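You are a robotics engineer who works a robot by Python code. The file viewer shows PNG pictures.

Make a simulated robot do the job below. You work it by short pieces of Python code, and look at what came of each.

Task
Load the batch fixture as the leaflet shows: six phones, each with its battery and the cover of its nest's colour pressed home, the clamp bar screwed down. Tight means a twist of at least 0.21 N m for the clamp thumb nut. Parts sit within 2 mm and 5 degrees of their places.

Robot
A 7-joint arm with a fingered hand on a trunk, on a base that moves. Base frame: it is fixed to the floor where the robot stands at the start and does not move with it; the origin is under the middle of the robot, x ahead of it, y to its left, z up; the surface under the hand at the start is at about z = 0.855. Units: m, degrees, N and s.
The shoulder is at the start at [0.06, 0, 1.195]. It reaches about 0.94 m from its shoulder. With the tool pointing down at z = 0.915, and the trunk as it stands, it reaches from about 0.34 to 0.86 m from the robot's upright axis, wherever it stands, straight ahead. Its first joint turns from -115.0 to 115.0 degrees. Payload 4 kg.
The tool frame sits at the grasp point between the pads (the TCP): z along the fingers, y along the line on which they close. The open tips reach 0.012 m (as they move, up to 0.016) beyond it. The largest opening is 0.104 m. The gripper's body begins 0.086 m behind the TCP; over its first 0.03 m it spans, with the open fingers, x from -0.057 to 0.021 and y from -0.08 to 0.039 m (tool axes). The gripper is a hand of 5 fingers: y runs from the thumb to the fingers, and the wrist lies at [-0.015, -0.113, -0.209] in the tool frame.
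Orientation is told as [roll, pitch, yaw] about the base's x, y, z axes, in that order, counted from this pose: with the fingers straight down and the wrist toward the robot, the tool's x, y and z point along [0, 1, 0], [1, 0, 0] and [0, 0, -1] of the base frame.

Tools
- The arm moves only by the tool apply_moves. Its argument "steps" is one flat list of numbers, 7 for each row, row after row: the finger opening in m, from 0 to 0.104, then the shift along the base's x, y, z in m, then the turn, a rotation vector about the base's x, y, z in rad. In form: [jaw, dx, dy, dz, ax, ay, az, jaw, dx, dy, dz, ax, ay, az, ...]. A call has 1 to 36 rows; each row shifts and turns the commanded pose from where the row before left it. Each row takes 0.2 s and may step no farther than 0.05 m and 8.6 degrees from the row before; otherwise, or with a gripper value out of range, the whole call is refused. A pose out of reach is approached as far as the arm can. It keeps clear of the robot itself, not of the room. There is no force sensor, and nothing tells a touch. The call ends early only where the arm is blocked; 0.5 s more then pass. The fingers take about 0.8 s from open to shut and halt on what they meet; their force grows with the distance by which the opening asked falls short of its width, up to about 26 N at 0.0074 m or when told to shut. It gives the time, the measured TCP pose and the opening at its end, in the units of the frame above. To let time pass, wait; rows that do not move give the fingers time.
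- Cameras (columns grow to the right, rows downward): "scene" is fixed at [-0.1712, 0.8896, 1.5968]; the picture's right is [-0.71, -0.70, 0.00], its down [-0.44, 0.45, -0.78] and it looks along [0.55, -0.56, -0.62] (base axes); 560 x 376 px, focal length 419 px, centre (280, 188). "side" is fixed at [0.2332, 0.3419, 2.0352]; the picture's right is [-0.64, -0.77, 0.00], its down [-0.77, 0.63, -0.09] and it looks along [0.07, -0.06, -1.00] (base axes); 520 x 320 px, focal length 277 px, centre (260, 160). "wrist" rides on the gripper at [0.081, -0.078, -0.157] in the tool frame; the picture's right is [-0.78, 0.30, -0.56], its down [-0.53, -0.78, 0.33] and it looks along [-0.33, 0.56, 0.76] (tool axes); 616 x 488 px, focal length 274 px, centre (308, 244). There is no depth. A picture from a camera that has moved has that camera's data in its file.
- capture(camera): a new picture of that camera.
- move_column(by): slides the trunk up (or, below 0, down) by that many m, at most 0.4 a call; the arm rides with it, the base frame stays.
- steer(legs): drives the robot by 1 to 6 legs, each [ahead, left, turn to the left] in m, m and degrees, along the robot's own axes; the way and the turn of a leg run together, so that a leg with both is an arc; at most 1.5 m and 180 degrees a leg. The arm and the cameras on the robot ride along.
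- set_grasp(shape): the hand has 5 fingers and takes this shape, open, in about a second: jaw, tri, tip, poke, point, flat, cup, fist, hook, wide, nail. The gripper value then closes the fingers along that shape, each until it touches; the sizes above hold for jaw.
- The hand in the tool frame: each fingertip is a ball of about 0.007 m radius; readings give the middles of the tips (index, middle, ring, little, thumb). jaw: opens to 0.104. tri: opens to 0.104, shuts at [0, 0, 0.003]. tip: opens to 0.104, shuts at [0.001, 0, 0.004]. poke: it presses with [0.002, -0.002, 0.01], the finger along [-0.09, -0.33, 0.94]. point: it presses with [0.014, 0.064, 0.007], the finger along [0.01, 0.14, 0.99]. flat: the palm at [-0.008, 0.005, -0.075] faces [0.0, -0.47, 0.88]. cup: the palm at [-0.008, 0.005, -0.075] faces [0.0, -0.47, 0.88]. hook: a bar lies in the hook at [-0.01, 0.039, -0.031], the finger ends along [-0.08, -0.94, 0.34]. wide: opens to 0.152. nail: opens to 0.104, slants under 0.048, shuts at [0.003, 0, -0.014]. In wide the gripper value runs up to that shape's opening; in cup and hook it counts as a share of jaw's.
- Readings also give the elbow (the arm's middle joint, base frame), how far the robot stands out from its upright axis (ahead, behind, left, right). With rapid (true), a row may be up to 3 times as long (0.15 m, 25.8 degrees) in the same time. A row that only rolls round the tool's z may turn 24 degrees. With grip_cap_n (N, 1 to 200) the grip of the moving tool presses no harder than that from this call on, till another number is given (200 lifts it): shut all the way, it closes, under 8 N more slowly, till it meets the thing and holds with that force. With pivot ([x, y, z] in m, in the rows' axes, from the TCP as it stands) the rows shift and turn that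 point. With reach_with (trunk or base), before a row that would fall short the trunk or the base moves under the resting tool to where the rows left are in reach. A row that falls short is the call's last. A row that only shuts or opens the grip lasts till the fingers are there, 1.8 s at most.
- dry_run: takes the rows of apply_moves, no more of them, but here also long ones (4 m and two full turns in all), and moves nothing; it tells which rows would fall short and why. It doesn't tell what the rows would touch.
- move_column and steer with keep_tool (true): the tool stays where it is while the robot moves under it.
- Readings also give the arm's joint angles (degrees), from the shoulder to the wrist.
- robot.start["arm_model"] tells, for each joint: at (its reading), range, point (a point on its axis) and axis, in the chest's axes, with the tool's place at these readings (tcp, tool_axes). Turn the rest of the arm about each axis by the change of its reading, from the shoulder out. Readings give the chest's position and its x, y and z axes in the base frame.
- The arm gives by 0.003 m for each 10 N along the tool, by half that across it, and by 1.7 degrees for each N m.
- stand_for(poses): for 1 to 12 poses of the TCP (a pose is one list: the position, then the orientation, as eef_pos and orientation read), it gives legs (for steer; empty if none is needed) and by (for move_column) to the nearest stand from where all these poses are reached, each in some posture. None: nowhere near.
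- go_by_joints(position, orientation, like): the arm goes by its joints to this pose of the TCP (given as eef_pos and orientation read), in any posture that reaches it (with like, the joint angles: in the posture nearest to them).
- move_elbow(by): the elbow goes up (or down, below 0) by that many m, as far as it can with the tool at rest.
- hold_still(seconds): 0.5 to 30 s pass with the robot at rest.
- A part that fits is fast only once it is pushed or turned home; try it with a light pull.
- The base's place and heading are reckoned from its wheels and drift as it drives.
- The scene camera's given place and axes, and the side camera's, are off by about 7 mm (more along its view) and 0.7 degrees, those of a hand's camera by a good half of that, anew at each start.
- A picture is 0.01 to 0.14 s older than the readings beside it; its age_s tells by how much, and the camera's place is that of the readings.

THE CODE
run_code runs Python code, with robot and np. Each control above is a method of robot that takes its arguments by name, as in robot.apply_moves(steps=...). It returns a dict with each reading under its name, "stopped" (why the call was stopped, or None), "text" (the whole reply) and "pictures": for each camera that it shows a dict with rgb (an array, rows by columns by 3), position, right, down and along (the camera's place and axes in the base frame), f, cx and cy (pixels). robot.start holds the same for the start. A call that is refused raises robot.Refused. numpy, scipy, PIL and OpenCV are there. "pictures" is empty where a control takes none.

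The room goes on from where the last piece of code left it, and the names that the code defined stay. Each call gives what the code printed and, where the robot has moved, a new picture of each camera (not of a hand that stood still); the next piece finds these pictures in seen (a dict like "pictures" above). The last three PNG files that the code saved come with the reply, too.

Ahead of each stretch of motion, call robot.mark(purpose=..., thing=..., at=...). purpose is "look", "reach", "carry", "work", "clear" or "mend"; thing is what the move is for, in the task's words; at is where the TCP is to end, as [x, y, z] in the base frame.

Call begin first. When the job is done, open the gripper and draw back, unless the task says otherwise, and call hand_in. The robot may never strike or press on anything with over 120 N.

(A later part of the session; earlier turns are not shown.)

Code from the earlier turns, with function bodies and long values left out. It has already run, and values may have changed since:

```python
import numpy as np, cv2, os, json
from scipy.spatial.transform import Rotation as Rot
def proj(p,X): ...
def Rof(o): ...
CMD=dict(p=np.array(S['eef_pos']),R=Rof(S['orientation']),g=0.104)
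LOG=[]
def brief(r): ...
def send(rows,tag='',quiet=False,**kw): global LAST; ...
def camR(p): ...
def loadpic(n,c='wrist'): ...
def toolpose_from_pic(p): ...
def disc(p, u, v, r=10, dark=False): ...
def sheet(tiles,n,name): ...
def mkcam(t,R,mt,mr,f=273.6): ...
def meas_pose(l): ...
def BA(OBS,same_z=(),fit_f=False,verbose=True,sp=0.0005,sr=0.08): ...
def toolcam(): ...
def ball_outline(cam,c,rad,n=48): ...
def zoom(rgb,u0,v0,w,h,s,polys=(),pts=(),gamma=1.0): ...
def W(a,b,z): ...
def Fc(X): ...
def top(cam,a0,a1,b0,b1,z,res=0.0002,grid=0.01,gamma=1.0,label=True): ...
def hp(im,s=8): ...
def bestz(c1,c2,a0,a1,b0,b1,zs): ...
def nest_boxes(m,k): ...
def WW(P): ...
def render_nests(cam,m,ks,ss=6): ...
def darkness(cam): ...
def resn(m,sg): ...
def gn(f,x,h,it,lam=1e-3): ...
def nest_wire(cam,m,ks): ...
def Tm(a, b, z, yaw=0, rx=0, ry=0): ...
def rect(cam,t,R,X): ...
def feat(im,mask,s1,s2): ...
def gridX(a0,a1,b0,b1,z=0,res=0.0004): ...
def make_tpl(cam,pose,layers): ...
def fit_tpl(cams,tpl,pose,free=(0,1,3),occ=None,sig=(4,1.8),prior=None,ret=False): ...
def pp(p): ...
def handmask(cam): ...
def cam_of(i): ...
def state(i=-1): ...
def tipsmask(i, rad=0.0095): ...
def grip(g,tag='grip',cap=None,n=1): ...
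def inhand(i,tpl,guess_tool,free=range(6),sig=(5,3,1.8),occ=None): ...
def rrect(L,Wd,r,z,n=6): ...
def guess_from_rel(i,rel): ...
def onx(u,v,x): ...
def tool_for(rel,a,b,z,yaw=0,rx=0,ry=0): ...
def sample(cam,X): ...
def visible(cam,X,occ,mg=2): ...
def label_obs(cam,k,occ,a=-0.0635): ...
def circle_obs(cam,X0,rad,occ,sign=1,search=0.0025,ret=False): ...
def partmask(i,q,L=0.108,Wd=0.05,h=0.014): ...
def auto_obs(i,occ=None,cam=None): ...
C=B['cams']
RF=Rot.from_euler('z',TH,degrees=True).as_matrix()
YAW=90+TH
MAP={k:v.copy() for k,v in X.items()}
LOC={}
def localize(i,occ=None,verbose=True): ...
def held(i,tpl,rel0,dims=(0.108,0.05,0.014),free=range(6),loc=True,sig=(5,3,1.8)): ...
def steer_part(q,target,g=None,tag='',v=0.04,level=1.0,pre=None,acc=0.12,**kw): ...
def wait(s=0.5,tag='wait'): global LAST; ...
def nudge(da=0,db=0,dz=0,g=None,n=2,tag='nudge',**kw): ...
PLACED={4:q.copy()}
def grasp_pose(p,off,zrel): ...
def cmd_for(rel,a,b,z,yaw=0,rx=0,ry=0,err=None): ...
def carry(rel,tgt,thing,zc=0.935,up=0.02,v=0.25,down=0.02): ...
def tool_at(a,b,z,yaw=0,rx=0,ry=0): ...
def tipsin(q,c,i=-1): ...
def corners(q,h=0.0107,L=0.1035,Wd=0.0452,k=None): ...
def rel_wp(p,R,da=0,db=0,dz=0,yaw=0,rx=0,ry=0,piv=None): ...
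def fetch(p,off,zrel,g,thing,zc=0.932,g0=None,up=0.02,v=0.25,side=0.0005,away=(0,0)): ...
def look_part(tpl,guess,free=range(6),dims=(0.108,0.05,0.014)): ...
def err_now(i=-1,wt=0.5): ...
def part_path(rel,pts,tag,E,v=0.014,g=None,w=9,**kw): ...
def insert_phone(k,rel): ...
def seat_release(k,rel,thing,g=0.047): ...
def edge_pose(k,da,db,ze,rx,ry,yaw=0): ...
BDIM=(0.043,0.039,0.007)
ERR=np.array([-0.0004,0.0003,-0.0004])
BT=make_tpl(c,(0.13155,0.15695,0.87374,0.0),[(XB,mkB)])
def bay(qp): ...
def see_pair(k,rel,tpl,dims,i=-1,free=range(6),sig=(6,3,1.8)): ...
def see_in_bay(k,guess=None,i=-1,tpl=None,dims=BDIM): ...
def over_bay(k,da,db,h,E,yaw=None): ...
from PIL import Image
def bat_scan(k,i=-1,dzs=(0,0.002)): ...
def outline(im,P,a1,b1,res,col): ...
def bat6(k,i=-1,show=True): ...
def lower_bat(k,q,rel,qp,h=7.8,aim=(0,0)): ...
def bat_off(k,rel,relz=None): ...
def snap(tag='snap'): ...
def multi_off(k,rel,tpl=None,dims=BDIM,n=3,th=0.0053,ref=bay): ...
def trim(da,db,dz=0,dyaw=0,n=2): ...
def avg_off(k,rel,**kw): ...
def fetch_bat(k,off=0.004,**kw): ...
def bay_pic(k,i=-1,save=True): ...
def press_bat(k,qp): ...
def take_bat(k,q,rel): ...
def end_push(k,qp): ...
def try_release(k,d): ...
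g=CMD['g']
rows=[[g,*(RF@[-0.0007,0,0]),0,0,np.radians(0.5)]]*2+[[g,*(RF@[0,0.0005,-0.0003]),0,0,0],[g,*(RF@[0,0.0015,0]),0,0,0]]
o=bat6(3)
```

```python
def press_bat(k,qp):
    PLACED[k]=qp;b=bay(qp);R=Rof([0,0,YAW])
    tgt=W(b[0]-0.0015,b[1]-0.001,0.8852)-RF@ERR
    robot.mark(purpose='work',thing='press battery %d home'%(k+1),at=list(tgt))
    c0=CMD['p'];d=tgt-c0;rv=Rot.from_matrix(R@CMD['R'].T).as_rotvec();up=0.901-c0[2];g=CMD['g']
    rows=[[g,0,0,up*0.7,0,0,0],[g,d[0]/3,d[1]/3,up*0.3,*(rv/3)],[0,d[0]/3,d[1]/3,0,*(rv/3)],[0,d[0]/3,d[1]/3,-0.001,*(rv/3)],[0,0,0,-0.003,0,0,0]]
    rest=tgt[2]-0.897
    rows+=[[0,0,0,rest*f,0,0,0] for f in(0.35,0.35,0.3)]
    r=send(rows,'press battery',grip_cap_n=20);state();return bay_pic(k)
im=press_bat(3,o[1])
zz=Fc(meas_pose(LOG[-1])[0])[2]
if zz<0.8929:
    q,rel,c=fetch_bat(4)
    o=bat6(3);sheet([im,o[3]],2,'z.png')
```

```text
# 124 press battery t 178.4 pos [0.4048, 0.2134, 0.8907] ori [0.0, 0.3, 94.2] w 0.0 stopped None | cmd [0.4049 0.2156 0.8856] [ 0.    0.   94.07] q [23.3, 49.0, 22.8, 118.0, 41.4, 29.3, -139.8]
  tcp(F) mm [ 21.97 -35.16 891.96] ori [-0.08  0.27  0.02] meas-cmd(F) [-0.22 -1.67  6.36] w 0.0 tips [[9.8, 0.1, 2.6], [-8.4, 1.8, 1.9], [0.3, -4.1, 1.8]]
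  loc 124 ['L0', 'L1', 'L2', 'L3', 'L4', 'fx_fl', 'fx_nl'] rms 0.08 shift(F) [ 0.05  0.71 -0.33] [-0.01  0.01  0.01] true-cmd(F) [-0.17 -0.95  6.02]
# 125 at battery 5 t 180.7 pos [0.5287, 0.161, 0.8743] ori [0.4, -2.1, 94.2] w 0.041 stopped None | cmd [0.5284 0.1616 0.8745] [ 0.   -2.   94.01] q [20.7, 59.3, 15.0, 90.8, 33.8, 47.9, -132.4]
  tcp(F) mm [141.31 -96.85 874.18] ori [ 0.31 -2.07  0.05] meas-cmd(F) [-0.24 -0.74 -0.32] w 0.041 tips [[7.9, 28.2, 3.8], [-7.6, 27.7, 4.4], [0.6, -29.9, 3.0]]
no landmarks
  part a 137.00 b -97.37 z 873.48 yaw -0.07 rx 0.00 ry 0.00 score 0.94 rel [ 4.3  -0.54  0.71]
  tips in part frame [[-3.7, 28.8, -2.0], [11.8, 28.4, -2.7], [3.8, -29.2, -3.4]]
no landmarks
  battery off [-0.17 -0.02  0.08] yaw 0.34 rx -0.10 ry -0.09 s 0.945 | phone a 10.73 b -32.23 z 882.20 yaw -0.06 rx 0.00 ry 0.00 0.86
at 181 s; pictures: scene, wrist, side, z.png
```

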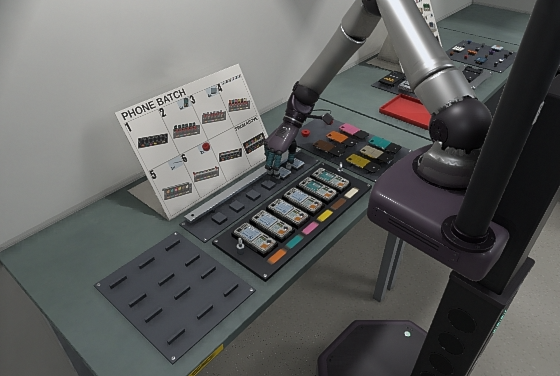

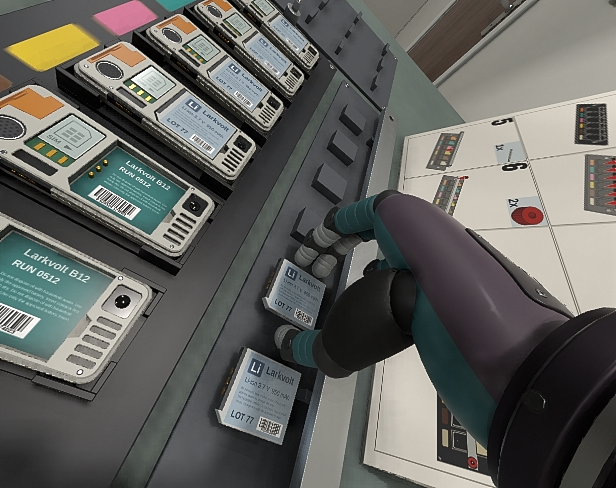

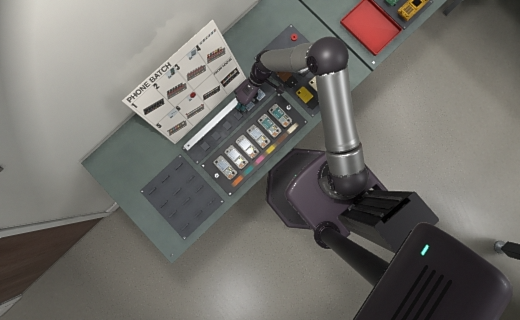

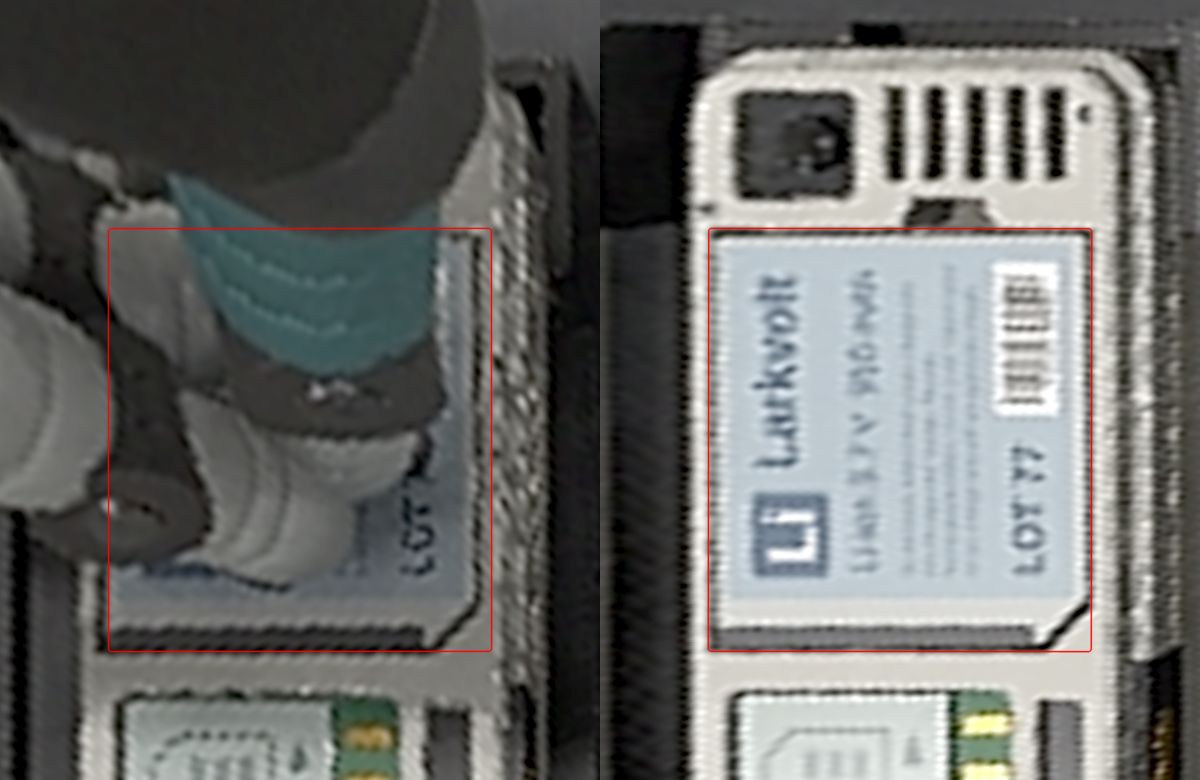

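```python
def try_release(k,d):
    if -0.55<d[0]<0.3 and -0.45<d[1]<0.5:
        robot.mark(purpose='clear',thing='battery %d'%(k+1),at=list(CMD['p']))
        grip(0.041,'release battery');return bat6(k)
def take_bat(k,q,rel):
    dz=-(rel[0][2]-0.0009)
    if abs(dz)>0.0007:
        send([[0.04,0,0,dz*0.8,0,0,0],[0,0,0,0,0,0,0]],'grip battery',grip_cap_n=10);state()
    else: grip(0.0,'grip battery',cap=10)
    q,rel,c=look_part(BT,q,free=(0,1,2,3),dims=BDIM)
    assert rel[0][2]<0.0019,'grip high'
    b=bay(PLACED[k])
    carry(rel,(b[0]-0.0001,b[1]-0.0001,0.8896+max(0,0.0011-rel[0][2]),b[3],0,0),'battery %d'%(k+1),zc=0.909,up=0.015,down=0.010,v=0.15)
    d,q,rel2,qp=avg_off(k,rel);PLACED[k]=qp
    return d,q,rel2,qp
d,q,rel,qp=take_bat(4,q,rel)
o=try_release(4,d)
```

```text
# 126 grip battery t 181.8 pos [0.5287, 0.161, 0.8743] ori [0.3, -2.1, 94.2] w 0.0334 stopped None | cmd [0.5284 0.1616 0.8745] [ 0.   -2.   94.01] q [20.7, 59.3, 15.0, 90.8, 33.8, 47.9, -132.5]
  tcp(F) mm [141.32 -96.82 874.15] ori [ 0.24 -2.07  0.05] meas-cmd(F) [-0.22 -0.72 -0.35] w 0.0334 tips [[8.5, 24.4, 4.7], [-8.8, 24.0, 4.0], [0.5, -23.7, 3.0]]
no landmarks
  part a 137.33 b -96.88 z 873.72 yaw -0.16 rx 0.00 ry 0.00 score 0.93 rel [ 3.99 -0.07  0.45]
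  tips in part frame [[-4.6, 24.6, -3.4], [12.7, 24.2, -2.7], [3.6, -23.5, -3.4]]
# 127 over battery 5 t 184.2 pos [0.4146, 0.1551, 0.892] ori [0.5, -2.2, 94.7] w 0.0334 stopped None | cmd [0.4141 0.1545 0.8911] [ 0.24 -2.07 94.68] q [29.7, 50.0, 18.3, 113.6, 36.9, 39.3, -143.6]
  tcp(F) mm [ 27.2  -94.37 891.76] ori [ 0.5  -2.31  0.58] meas-cmd(F) [0.13 0.78 0.68] w 0.0334 tips [[8.5, 24.4, 4.7], [-8.8, 24.0, 4.0], [0.5, -23.7, 3.0]]
  avg: bottom off [0.27 1.67 2.98] yaw 0.05 rx 0.72 ry -0.36 rel [3.73 0.28 1.17] phone a 10.37 b -95.78 z 882.00 yaw 0.24 rx 0.00 ry 0.00
  avg: bottom off [0.42 1.99 2.46] yaw 0.16 rx 1.05 ry -0.28 rel [3.6  0.44 1.49] phone a 10.34 b -95.90 z 882.21 yaw 0.22 rx 0.00 ry 0.00
at 184 s; pictures: scene, wrist, side
```

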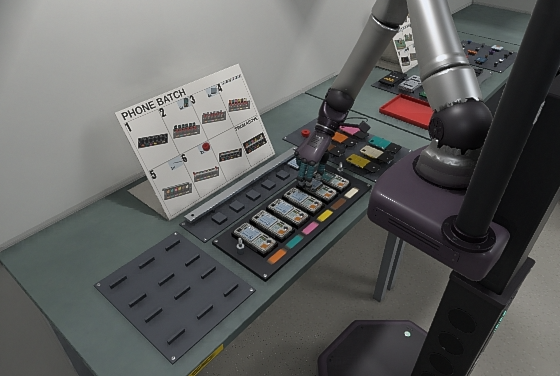

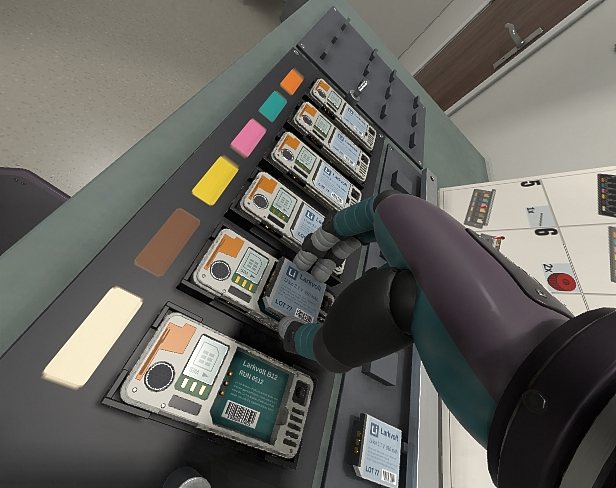

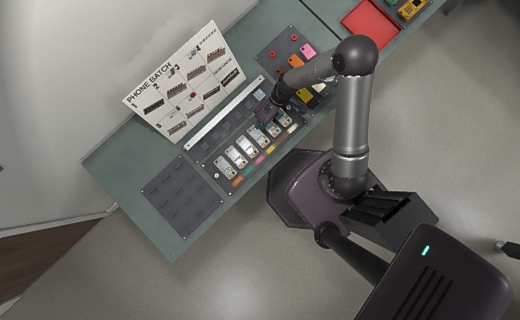

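```python
trim(-0.3,-1.3,-0.3,0)
d,q,rel,qp=avg_off(4,rel)
o=try_release(4,d)
```

```text
# 130 trim t 184.8 pos [0.4131, 0.1539, 0.8911] ori [0.5, -2.2, 94.7] w 0.0334 stopped None | cmd [0.4139 0.1531 0.8908] [ 0.24 -2.07 94.68] q [29.8, 50.1, 18.3, 113.6, 36.9, 39.4, -143.7]
  tcp(F) mm [ 26.55 -96.38 890.69] ori [ 0.47 -2.26  0.55] meas-cmd(F) [-0.23  0.06 -0.1 ] w 0.0334 tips [[8.5, 24.4, 4.7], [-8.8, 24.0, 4.0], [0.5, -23.7, 3.0]]
  avg: bottom off [0.03 0.84 2.51] yaw 0.14 rx 0.77 ry -0.27 rel [3.69 0.34 1.3 ] phone a 10.36 b -95.76 z 881.86 yaw 0.14 rx 0.00 ry 0.00
  avg: bottom off [-0.13  0.61  2.86] yaw 0.08 rx 0.55 ry -0.23 rel [3.85 0.16 0.92] phone a 10.37 b -95.76 z 881.87 yaw 0.16 rx 0.00 ry 0.00
at 185 s; pictures: scene, wrist, side
```

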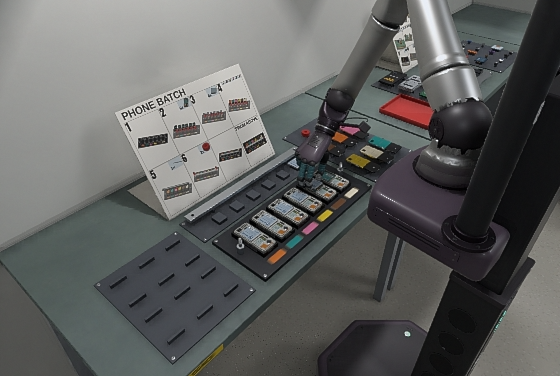

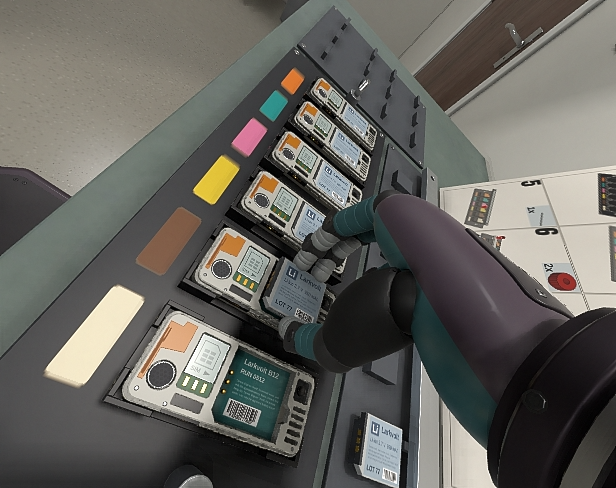

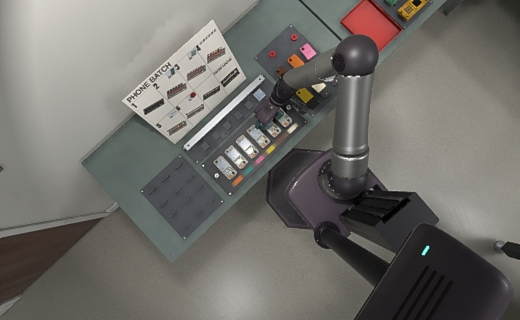

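```python
trim(0,-0.55,0,0)
d,q,rel,qp=avg_off(4,rel)
o=try_release(4,d)
```

```text
# 133 trim t 185.3 pos [0.413, 0.1538, 0.891] ori [0.5, -2.2, 94.7] w 0.0334 stopped None | cmd [0.414  0.1526 0.8908] [ 0.24 -2.07 94.68] q [29.9, 50.1, 18.2, 113.6, 36.8, 39.4, -143.7]
  tcp(F) mm [ 26.42 -96.52 890.58] ori [ 0.48 -2.27  0.55] meas-cmd(F) [-0.35  0.48 -0.2 ] w 0.0334 tips [[8.5, 24.4, 4.7], [-8.8, 24.0, 4.0], [0.5, -23.7, 3.0]]
  avg: bottom off [-0.12  0.63  2.44] yaw 0.16 rx 0.83 ry -0.43 rel [3.65 0.39 1.36] phone a 10.39 b -95.70 z 881.76 yaw 0.14 rx 0.00 ry 0.00
  avg: bottom off [-0.3   0.49  2.63] yaw 0.19 rx 0.86 ry 0.01 rel [3.82 0.21 1.03] phone a 10.37 b -95.75 z 881.90 yaw 0.18 rx 0.00 ry 0.00
at 185 s; pictures: scene, wrist, side
```

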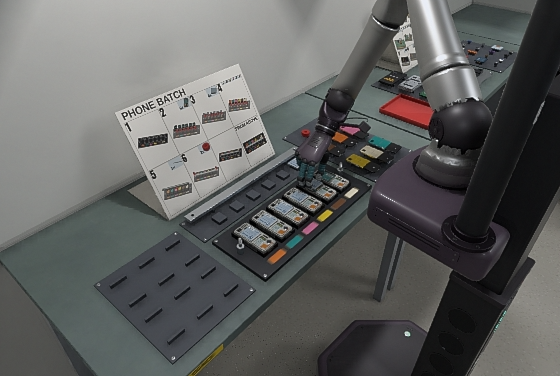

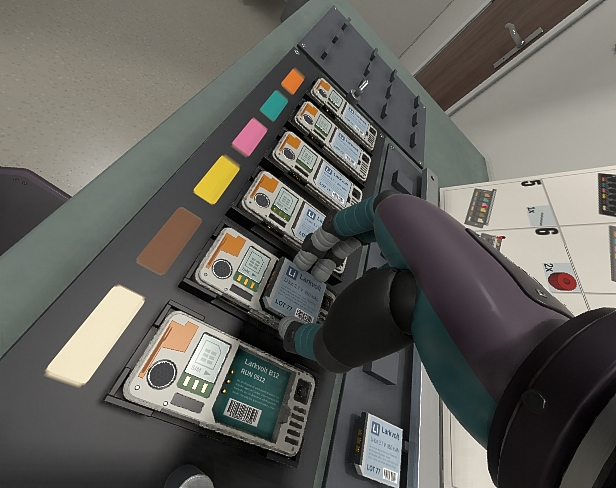

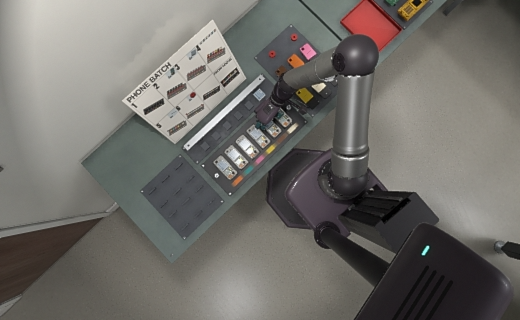

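```python
robot.mark(purpose='clear',thing='battery 5',at=list(CMD['p']))
send([[0,*(RF@[0.0001,-0.0003,0]),0,0,0],[0,0,0,0,0,0,0],[0.041,0,0,0,0,0,0]],'release battery');state();o=bat6(4)
```

```text
# 136 release battery t 187.1 pos [0.413, 0.1538, 0.891] ori [0.5, -2.2, 94.7] w 0.0397 stopped None | cmd [0.4141 0.1523 0.8908] [ 0.24 -2.07 94.68] q [29.9, 50.1, 18.2, 113.6, 36.8, 39.4, -143.7]
  tcp(F) mm [ 26.42 -96.51 890.59] ori [ 0.48 -2.27  0.54] meas-cmd(F) [-0.45  0.78 -0.2 ] w 0.0397 tips [[9.1, 26.6, 4.5], [-8.5, 26.5, 4.4], [-0.4, -28.2, 2.9]]
  loc 136 ['L0', 'L1', 'L2', 'L3', 'L4', 'L5'] rms 0.06 shift(F) [0.05 1.   0.23] [ 0.05  0.01 -0.  ] true-cmd(F) [-0.4   1.78  0.03]
  battery off [ 0.16 -0.26  1.77] yaw -0.53 rx -0.19 ry 4.64 s 0.951 | phone a 10.33 b -95.94 z 882.20 yaw 0.11 rx 0.00 ry 0.00 0.95
at 187 s; pictures: scene, wrist, side, z.png
```

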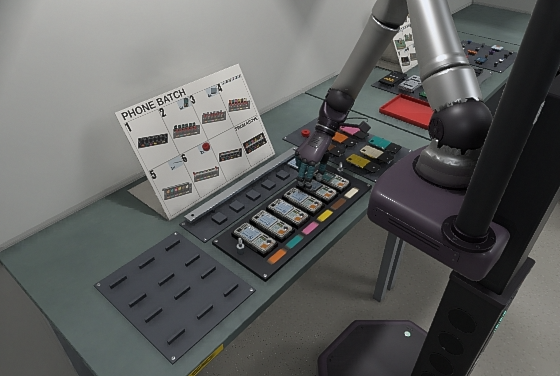

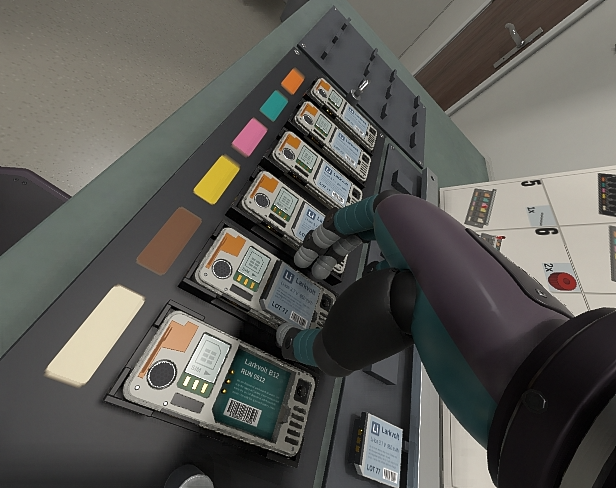

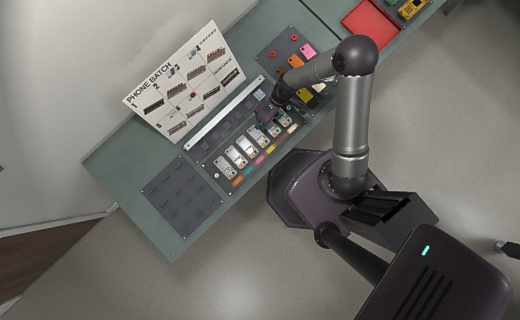

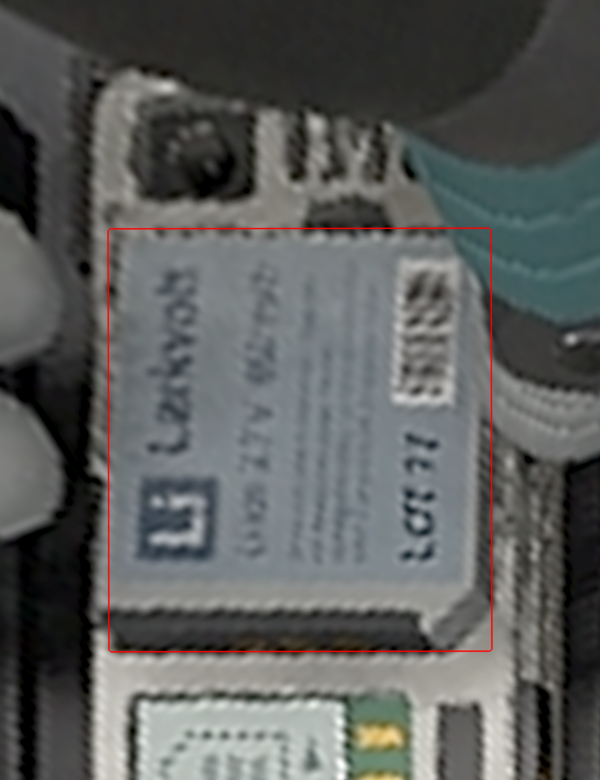

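```python
im=press_bat(4,o[1])
zz=Fc(meas_pose(LOG[-1])[0])[2]
if zz<0.8929:
    q,rel,c=fetch_bat(5,off=0.0055)
    o=bat6(4);sheet([im,o[3]],2,'z.png')
```

```text
# 137 press battery t 189.4 pos [0.409, 0.1514, 0.891] ori [-0.1, -0.2, 94.1] w 0.0017 stopped None | cmd [0.409  0.152  0.8856] [ 0.    0.   94.07] q [28.4, 48.5, 17.3, 115.6, 38.4, 36.8, -144.3]
  tcp(F) mm [ 21.82 -97.81 890.32] ori [-0.09 -0.15 -0.01] meas-cmd(F) [ 0.04 -0.59  4.72] w 0.0017 tips [[8.4, 1.0, 3.0], [-9.4, -0.5, 1.5], [0.4, -6.3, 0.6]]
  loc 137 ['L0', 'L1', 'L2', 'L3', 'L4', 'L5'] rms 0.04 shift(F) [-0.25  1.51  0.36] [-0.01  0.01 -0.02] true-cmd(F) [-0.21  0.92  5.09]
# 138 at battery 6 t 191.7 pos [0.5335, 0.0972, 0.875] ori [0.2, -2.1, 94.1] w 0.0404 stopped None | cmd [0.5344 0.098  0.8745] [ 0.   -2.   93.99] q [25.7, 60.6, 12.6, 86.3, 31.1, 54.2, -135.0]
  tcp(F) mm [ 142.05 -160.35  874.46] ori [ 0.13 -2.08  0.02] meas-cmd(F) [-1.02 -0.34 -0.04] w 0.0404 tips [[8.8, 28.7, 4.0], [-7.4, 28.3, 3.8], [-0.5, -29.0, 3.0]]
  loc 138 ['bt_fr', 'bt_nr', 'fx_fr'] rms 0.22 shift(F) [ 0.26  0.94 -0.78] [ 0.01  0.01 -0.03] true-cmd(F) [-0.76  0.59 -0.83]
  part a 137.19 b -159.69 z 872.19 yaw -0.08 rx 0.00 ry 0.00 score 0.94 rel [ 5.12 -0.33  1.49]
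  tips in part frame [[-3.7, 29.1, -1.4], [12.5, 28.7, -1.3], [5.7, -28.6, -2.6]]
  loc 138 ['bt_fr', 'bt_nr', 'fx_fr'] rms 0.22 shift(F) [ 0.26  0.94 -0.78] [ 0.01  0.01 -0.03] true-cmd(F) [-0.76  0.59 -0.83]
  battery off [-0.65  1.15 -1.07] yaw 0.41 rx -0.06 ry -0.16 s 0.946 | phone a 10.74 b -96.05 z 882.20 yaw 0.11 rx 0.00 ry 0.00 0.84
at 192 s; pictures: scene, wrist, side, z.png
```

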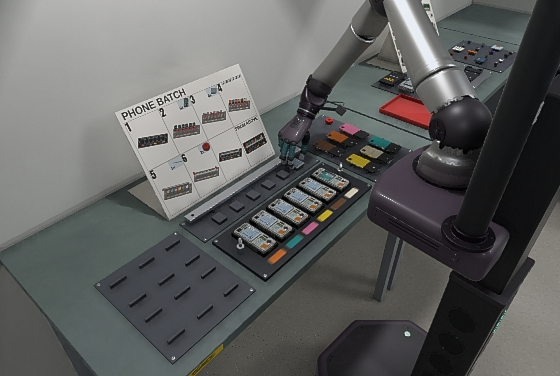

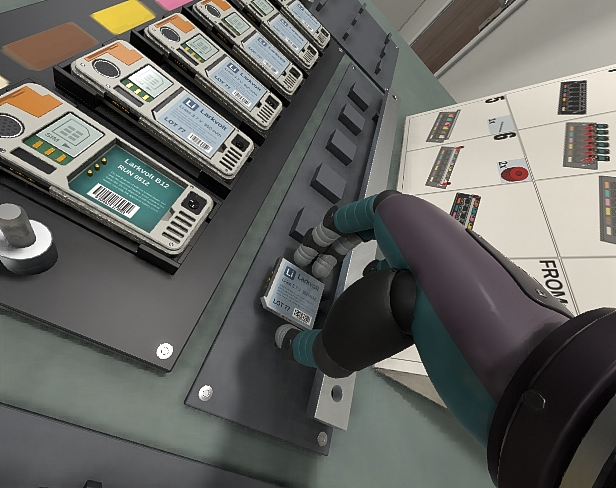

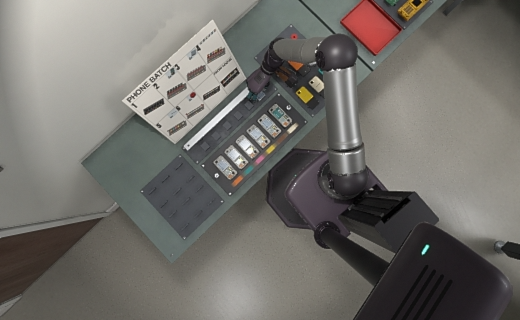

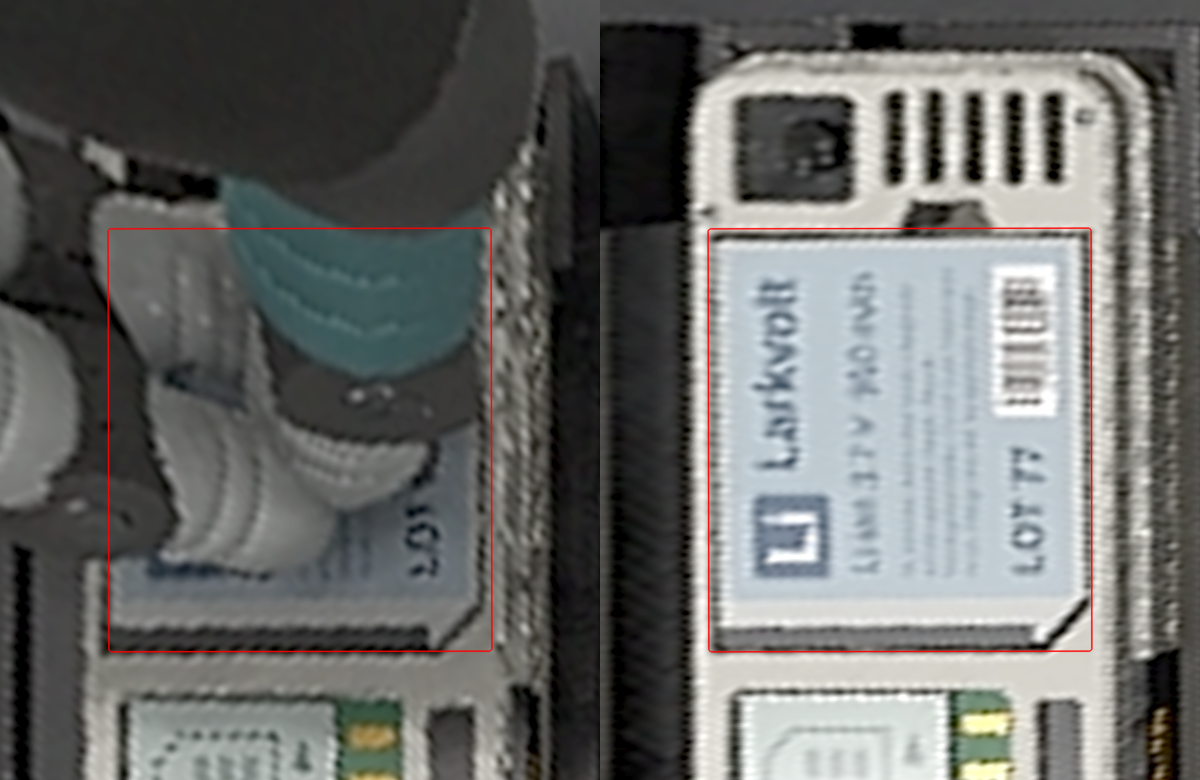

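```python
rel=(rel[0]+np.array([0,0,0.0002]),rel[1])
d,q,rel,qp=take_bat(5,q,rel)
o=try_release(5,d)
```

```text
# 139 grip battery t 193.1 pos [0.5336, 0.0974, 0.8749] ori [0.2, -2.1, 94.1] w 0.0316 stopped None | cmd [0.5344 0.098  0.8739] [ 0.   -2.   93.99] q [25.7, 60.6, 12.6, 86.3, 31.1, 54.2, -135.0]
  tcp(F) mm [ 142.17 -160.17  874.38] ori [ 0.12 -2.08  0.02] meas-cmd(F) [-0.9  -0.16  0.51] w 0.0316 tips [[9.1, 23.1, 4.6], [-9.2, 22.9, 4.0], [0.3, -24.1, 3.1]]
  loc 139 ['bt_fr', 'bt_nr', 'fx_fr'] rms 0.21 shift(F) [ 0.28  0.97 -0.84] [ 0.01  0.01 -0.03] true-cmd(F) [-0.62  0.81 -0.33]
  part a 137.47 b -159.36 z 872.09 yaw -0.69 rx 0.00 ry 0.00 score 0.95 rel [ 4.97 -0.22  1.46]
  tips in part frame [[-4.4, 23.4, -2.3], [13.9, 23.4, -1.7], [5.0, -23.7, -2.5]]
# 140 over battery 6 t 195.4 pos [0.42, 0.0905, 0.8923] ori [0.1, -2.2, 95.3] w 0.0316 stopped None | cmd [0.4198 0.0904 0.8915] [ 0.13 -2.09 95.15] q [34.5, 50.5, 14.3, 108.9, 32.1, 46.6, -146.1]
  tcp(F) mm [  28.55 -159.86  891.64] ori [ 0.08 -2.12  1.23] meas-cmd(F) [ 0.39 -0.47  0.19] w 0.0316 tips [[9.1, 23.1, 4.6], [-9.2, 22.9, 4.0], [0.3, -24.1, 3.1]]
  avg: bottom off [0.24 0.36 2.65] yaw 0.39 rx -0.28 ry -1.94 rel [ 4.97 -0.2   1.72] phone a 10.34 b -159.24 z 882.12 yaw 0.55 rx 0.00 ry 0.00
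  avg: bottom off [0.26 0.5  2.48] yaw 0.61 rx 0.11 ry -1.71 rel [ 4.94 -0.15  1.85] phone a 10.33 b -159.28 z 882.15 yaw 0.50 rx 0.00 ry 0.00
# 143 release battery t 196.9 pos [0.42, 0.0906, 0.8924] ori [0.1, -2.2, 95.3] w 0.0399 stopped None | cmd [0.4198 0.0904 0.8915] [ 0.13 -2.09 95.15] q [34.5, 50.5, 14.3, 108.9, 32.1, 46.7, -146.1]
  tcp(F) mm [  28.58 -159.77  891.72] ori [ 0.09 -2.12  1.23] meas-cmd(F) [ 0.42 -0.38  0.27] w 0.0399 tips [[8.3, 26.5, 3.9], [-9.5, 28.1, 3.7], [-0.4, -28.1, 2.9]]
  loc 143 ['L0', 'L1', 'L2', 'L3', 'L4', 'L5', 'bt_nr', 'fx_fr', 'fx_nr'] rms 0.18 shift(F) [-0.68  1.38  0.15] [ 0.07  0.11 -0.05] true-cmd(F) [-0.27  1.    0.42]
  battery off [ 0.18 -0.37  2.02] yaw 0.01 rx -0.11 ry 4.95 s 0.951 | phone a 10.36 b -159.38 z 882.20 yaw 0.38 rx 0.00 ry 0.00 0.93
at 197 s; pictures: scene, wrist, side, z.png
```

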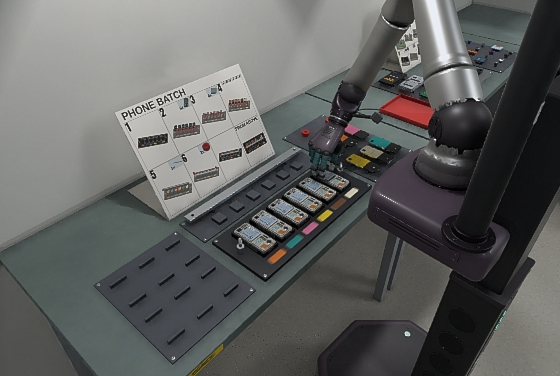

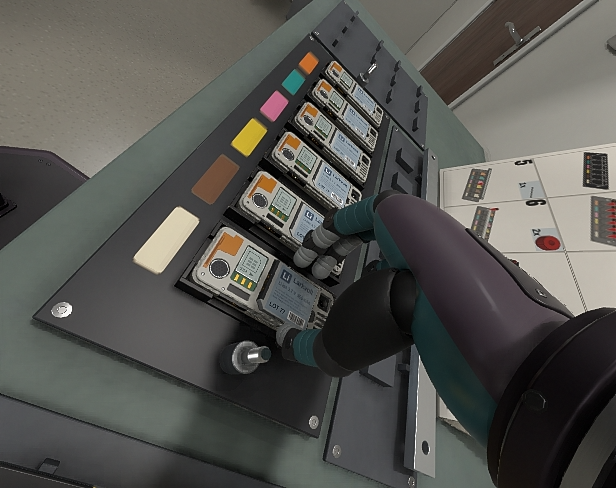

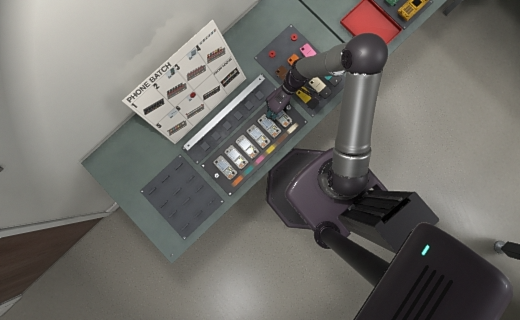

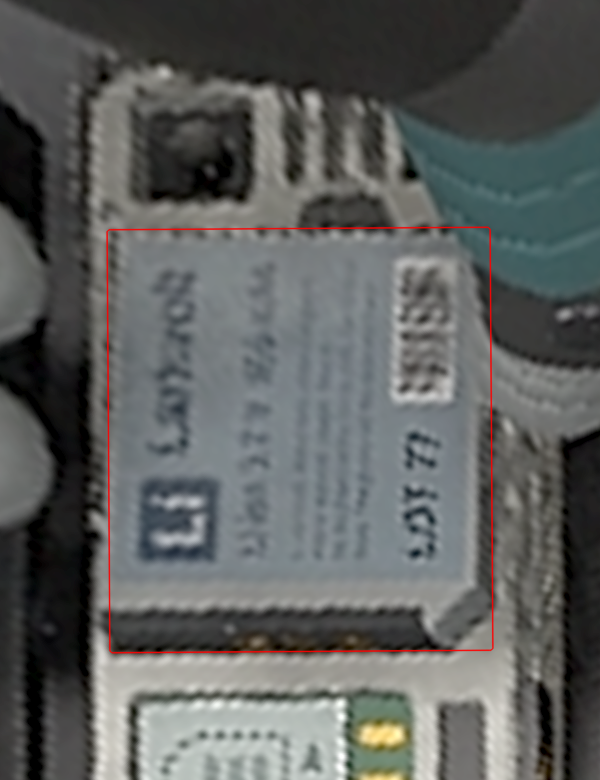

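```python
im=press_bat(5,o[1])
print(C.keys() if isinstance(C,dict) else len(C))
tiles=[]
for kk in (0,5,1):
    cam=C[kk];print(kk,Fc(np.array(cam['position'])).round(3))
    tiles.append(top(cam,-0.08,0.26,-0.53,-0.26,0.870,res=0.0004,grid=0.02,gamma=0.8))
sheet(tiles,3,'covers.png')
print({k:(Fc(v)*1e3).round(1).tolist() for k,v in MAP.items()})
```

```text
# 144 press battery t 199.1 pos [0.4141, 0.0872, 0.8927] ori [0.0, 0.3, 94.1] w 0.0 stopped None | cmd [0.4135 0.0888 0.8856] [ 0.    0.   94.07] q [33.3, 49.0, 12.9, 111.0, 33.3, 44.1, -146.2]
  tcp(F) mm [  22.07 -161.96  893.17] ori [-0.03  0.27  0.02] meas-cmd(F) [ 0.27 -1.36  7.57] w 0.0 tips [[8.6, 3.5, 3.6], [-9.4, 2.8, 3.6], [-0.5, -8.6, 3.4]]
  loc 144 ['L0', 'L1', 'L2', 'L3', 'L4', 'L5', 'bt_fr', 'bt_nr', 'fx_fr', 'fx_nr'] rms 0.18 shift(F) [-0.39 -0.19 -0.27] [ 0.04  0.12 -0.05] true-cmd(F) [-0.13 -1.56  7.3 ]
dict_keys([0, 1, 2, 4, 5, 6, 8, 9])
0 [-0.003 -0.211  1.33 ]
5 [-0.031 -0.333  1.33 ]
1 [ 0.033 -0.029  1.166]
{'L0': [-63.9, 159.8, 864.1], 'L1': [-64.0, 95.6, 864.1], 'L2': [-63.9, 32.1, 864.1], 'L3': [-64.0, -32.1, 864.1], 'L4': [-64.0, -95.8, 864.1], 'L5': [-64.0, -159.6, 864.1], 'bt_fl': [197.3, 231.9, 857.0], 'bt_fr': [196.5, -231.9, 857.0], 'bt_nl': [112.7, 231.9, 857.0], 'bt_nr': [112.9, -231.5, 857.0], 'cv_fl': [271.7, -267.9, 857.0], 'cv_fr': [271.7, -482.2, 857.0], 'cv_nl': [-81.9, -267.8, 857.0], 'cv_nr': [-82.0, -482.2, 857.0], 'fx_fl': [82.1, 221.9, 864.0], 'fx_fr': [82.0, -221.7, 864.0], 'fx_nl': [-82.1, 221.7, 864.0], 'fx_nr': [-82.0, -221.8, 864.0], 'hL': [185.4, 208.4, 877.1], 'hR': [185.2, -207.8, 877.1], 'ph_fr': [182.1, 267.9, 857.0], 'ph_nl': [-82.8, 481.2, 857.0], 'ph_nr': [-82.2, 267.7, 857.0]}
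at 199 s; pictures: scene, wrist, side, z.png
```

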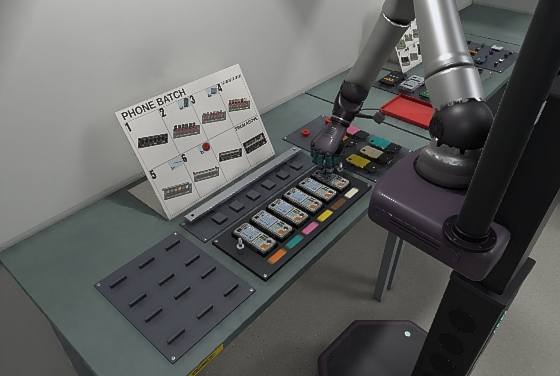

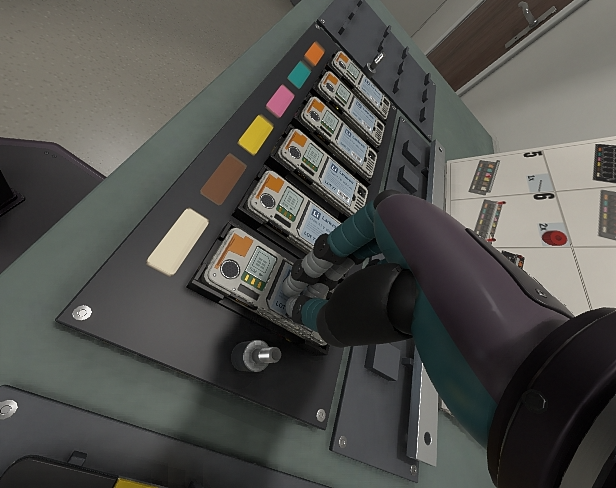

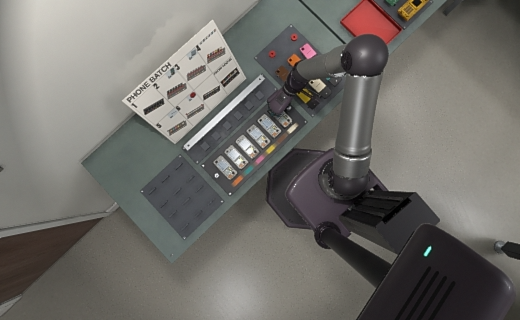

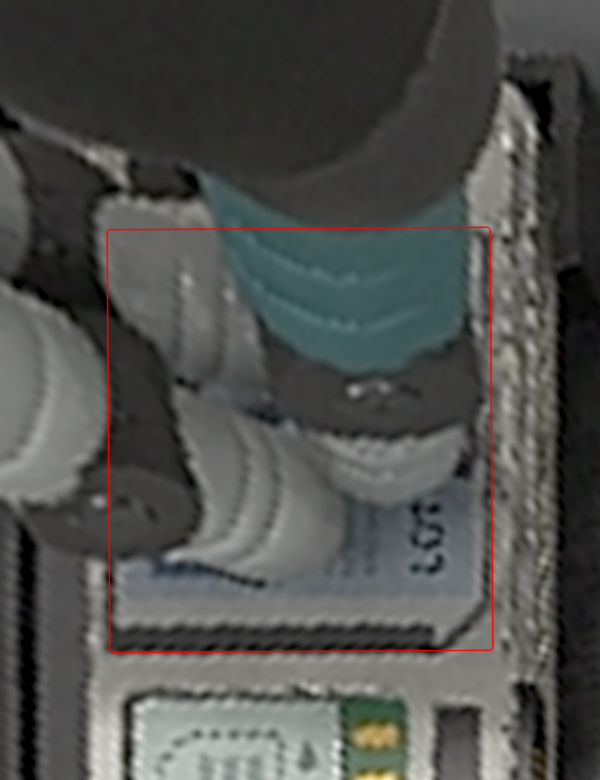

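```python
tiles=[top(C[kk],-0.08,0.26,-0.50,-0.26,0.870,res=0.0004,grid=0.02,gamma=0.8) for kk in (0,5,1)]
sheet(tiles,3,'covers.png')
import os;print(os.getcwd(),os.path.getsize('covers.png'))
```

```text
/workdir/runs/start0 968164
at 199 s; pictures: covers.png
```

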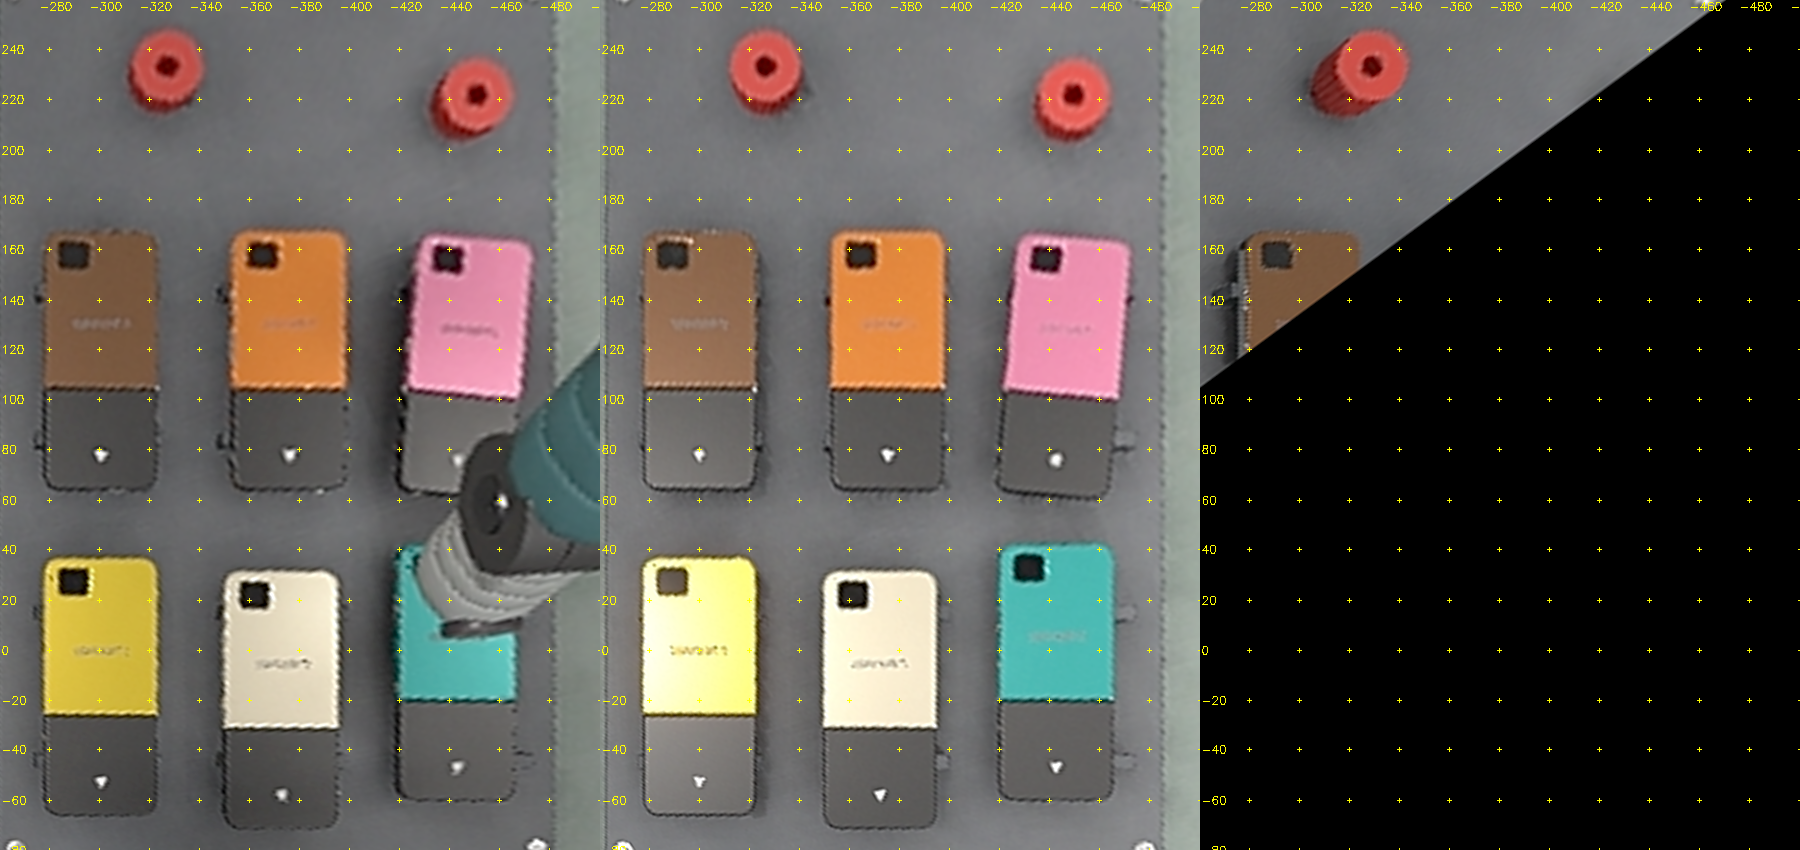

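```python
c144=LOC[144]
Image.fromarray(zoom(c144['rgb'],0,400,260,88,7,gamma=0.6)).save('z.png')
u=proj(C[1],W(0.13,-0.29,0.868));print(u)
Image.fromarray(zoom(C[1]['rgb'],u[0]-50,u[1]-50,100,100,9,gamma=0.7)).save('z1.png')
u=proj(C[0],W(-0.015,-0.33,0.868));print(u)
Image.fromarray(zoom(C[0]['rgb'],u[0]-60,u[1]-50,120,100,9,gamma=0.7)).save('z0.png')
```

```text
[343.0207 484.7376]
[187.8733 399.0965]
at 199 s; pictures: z.png, z1.png, z0.png
```

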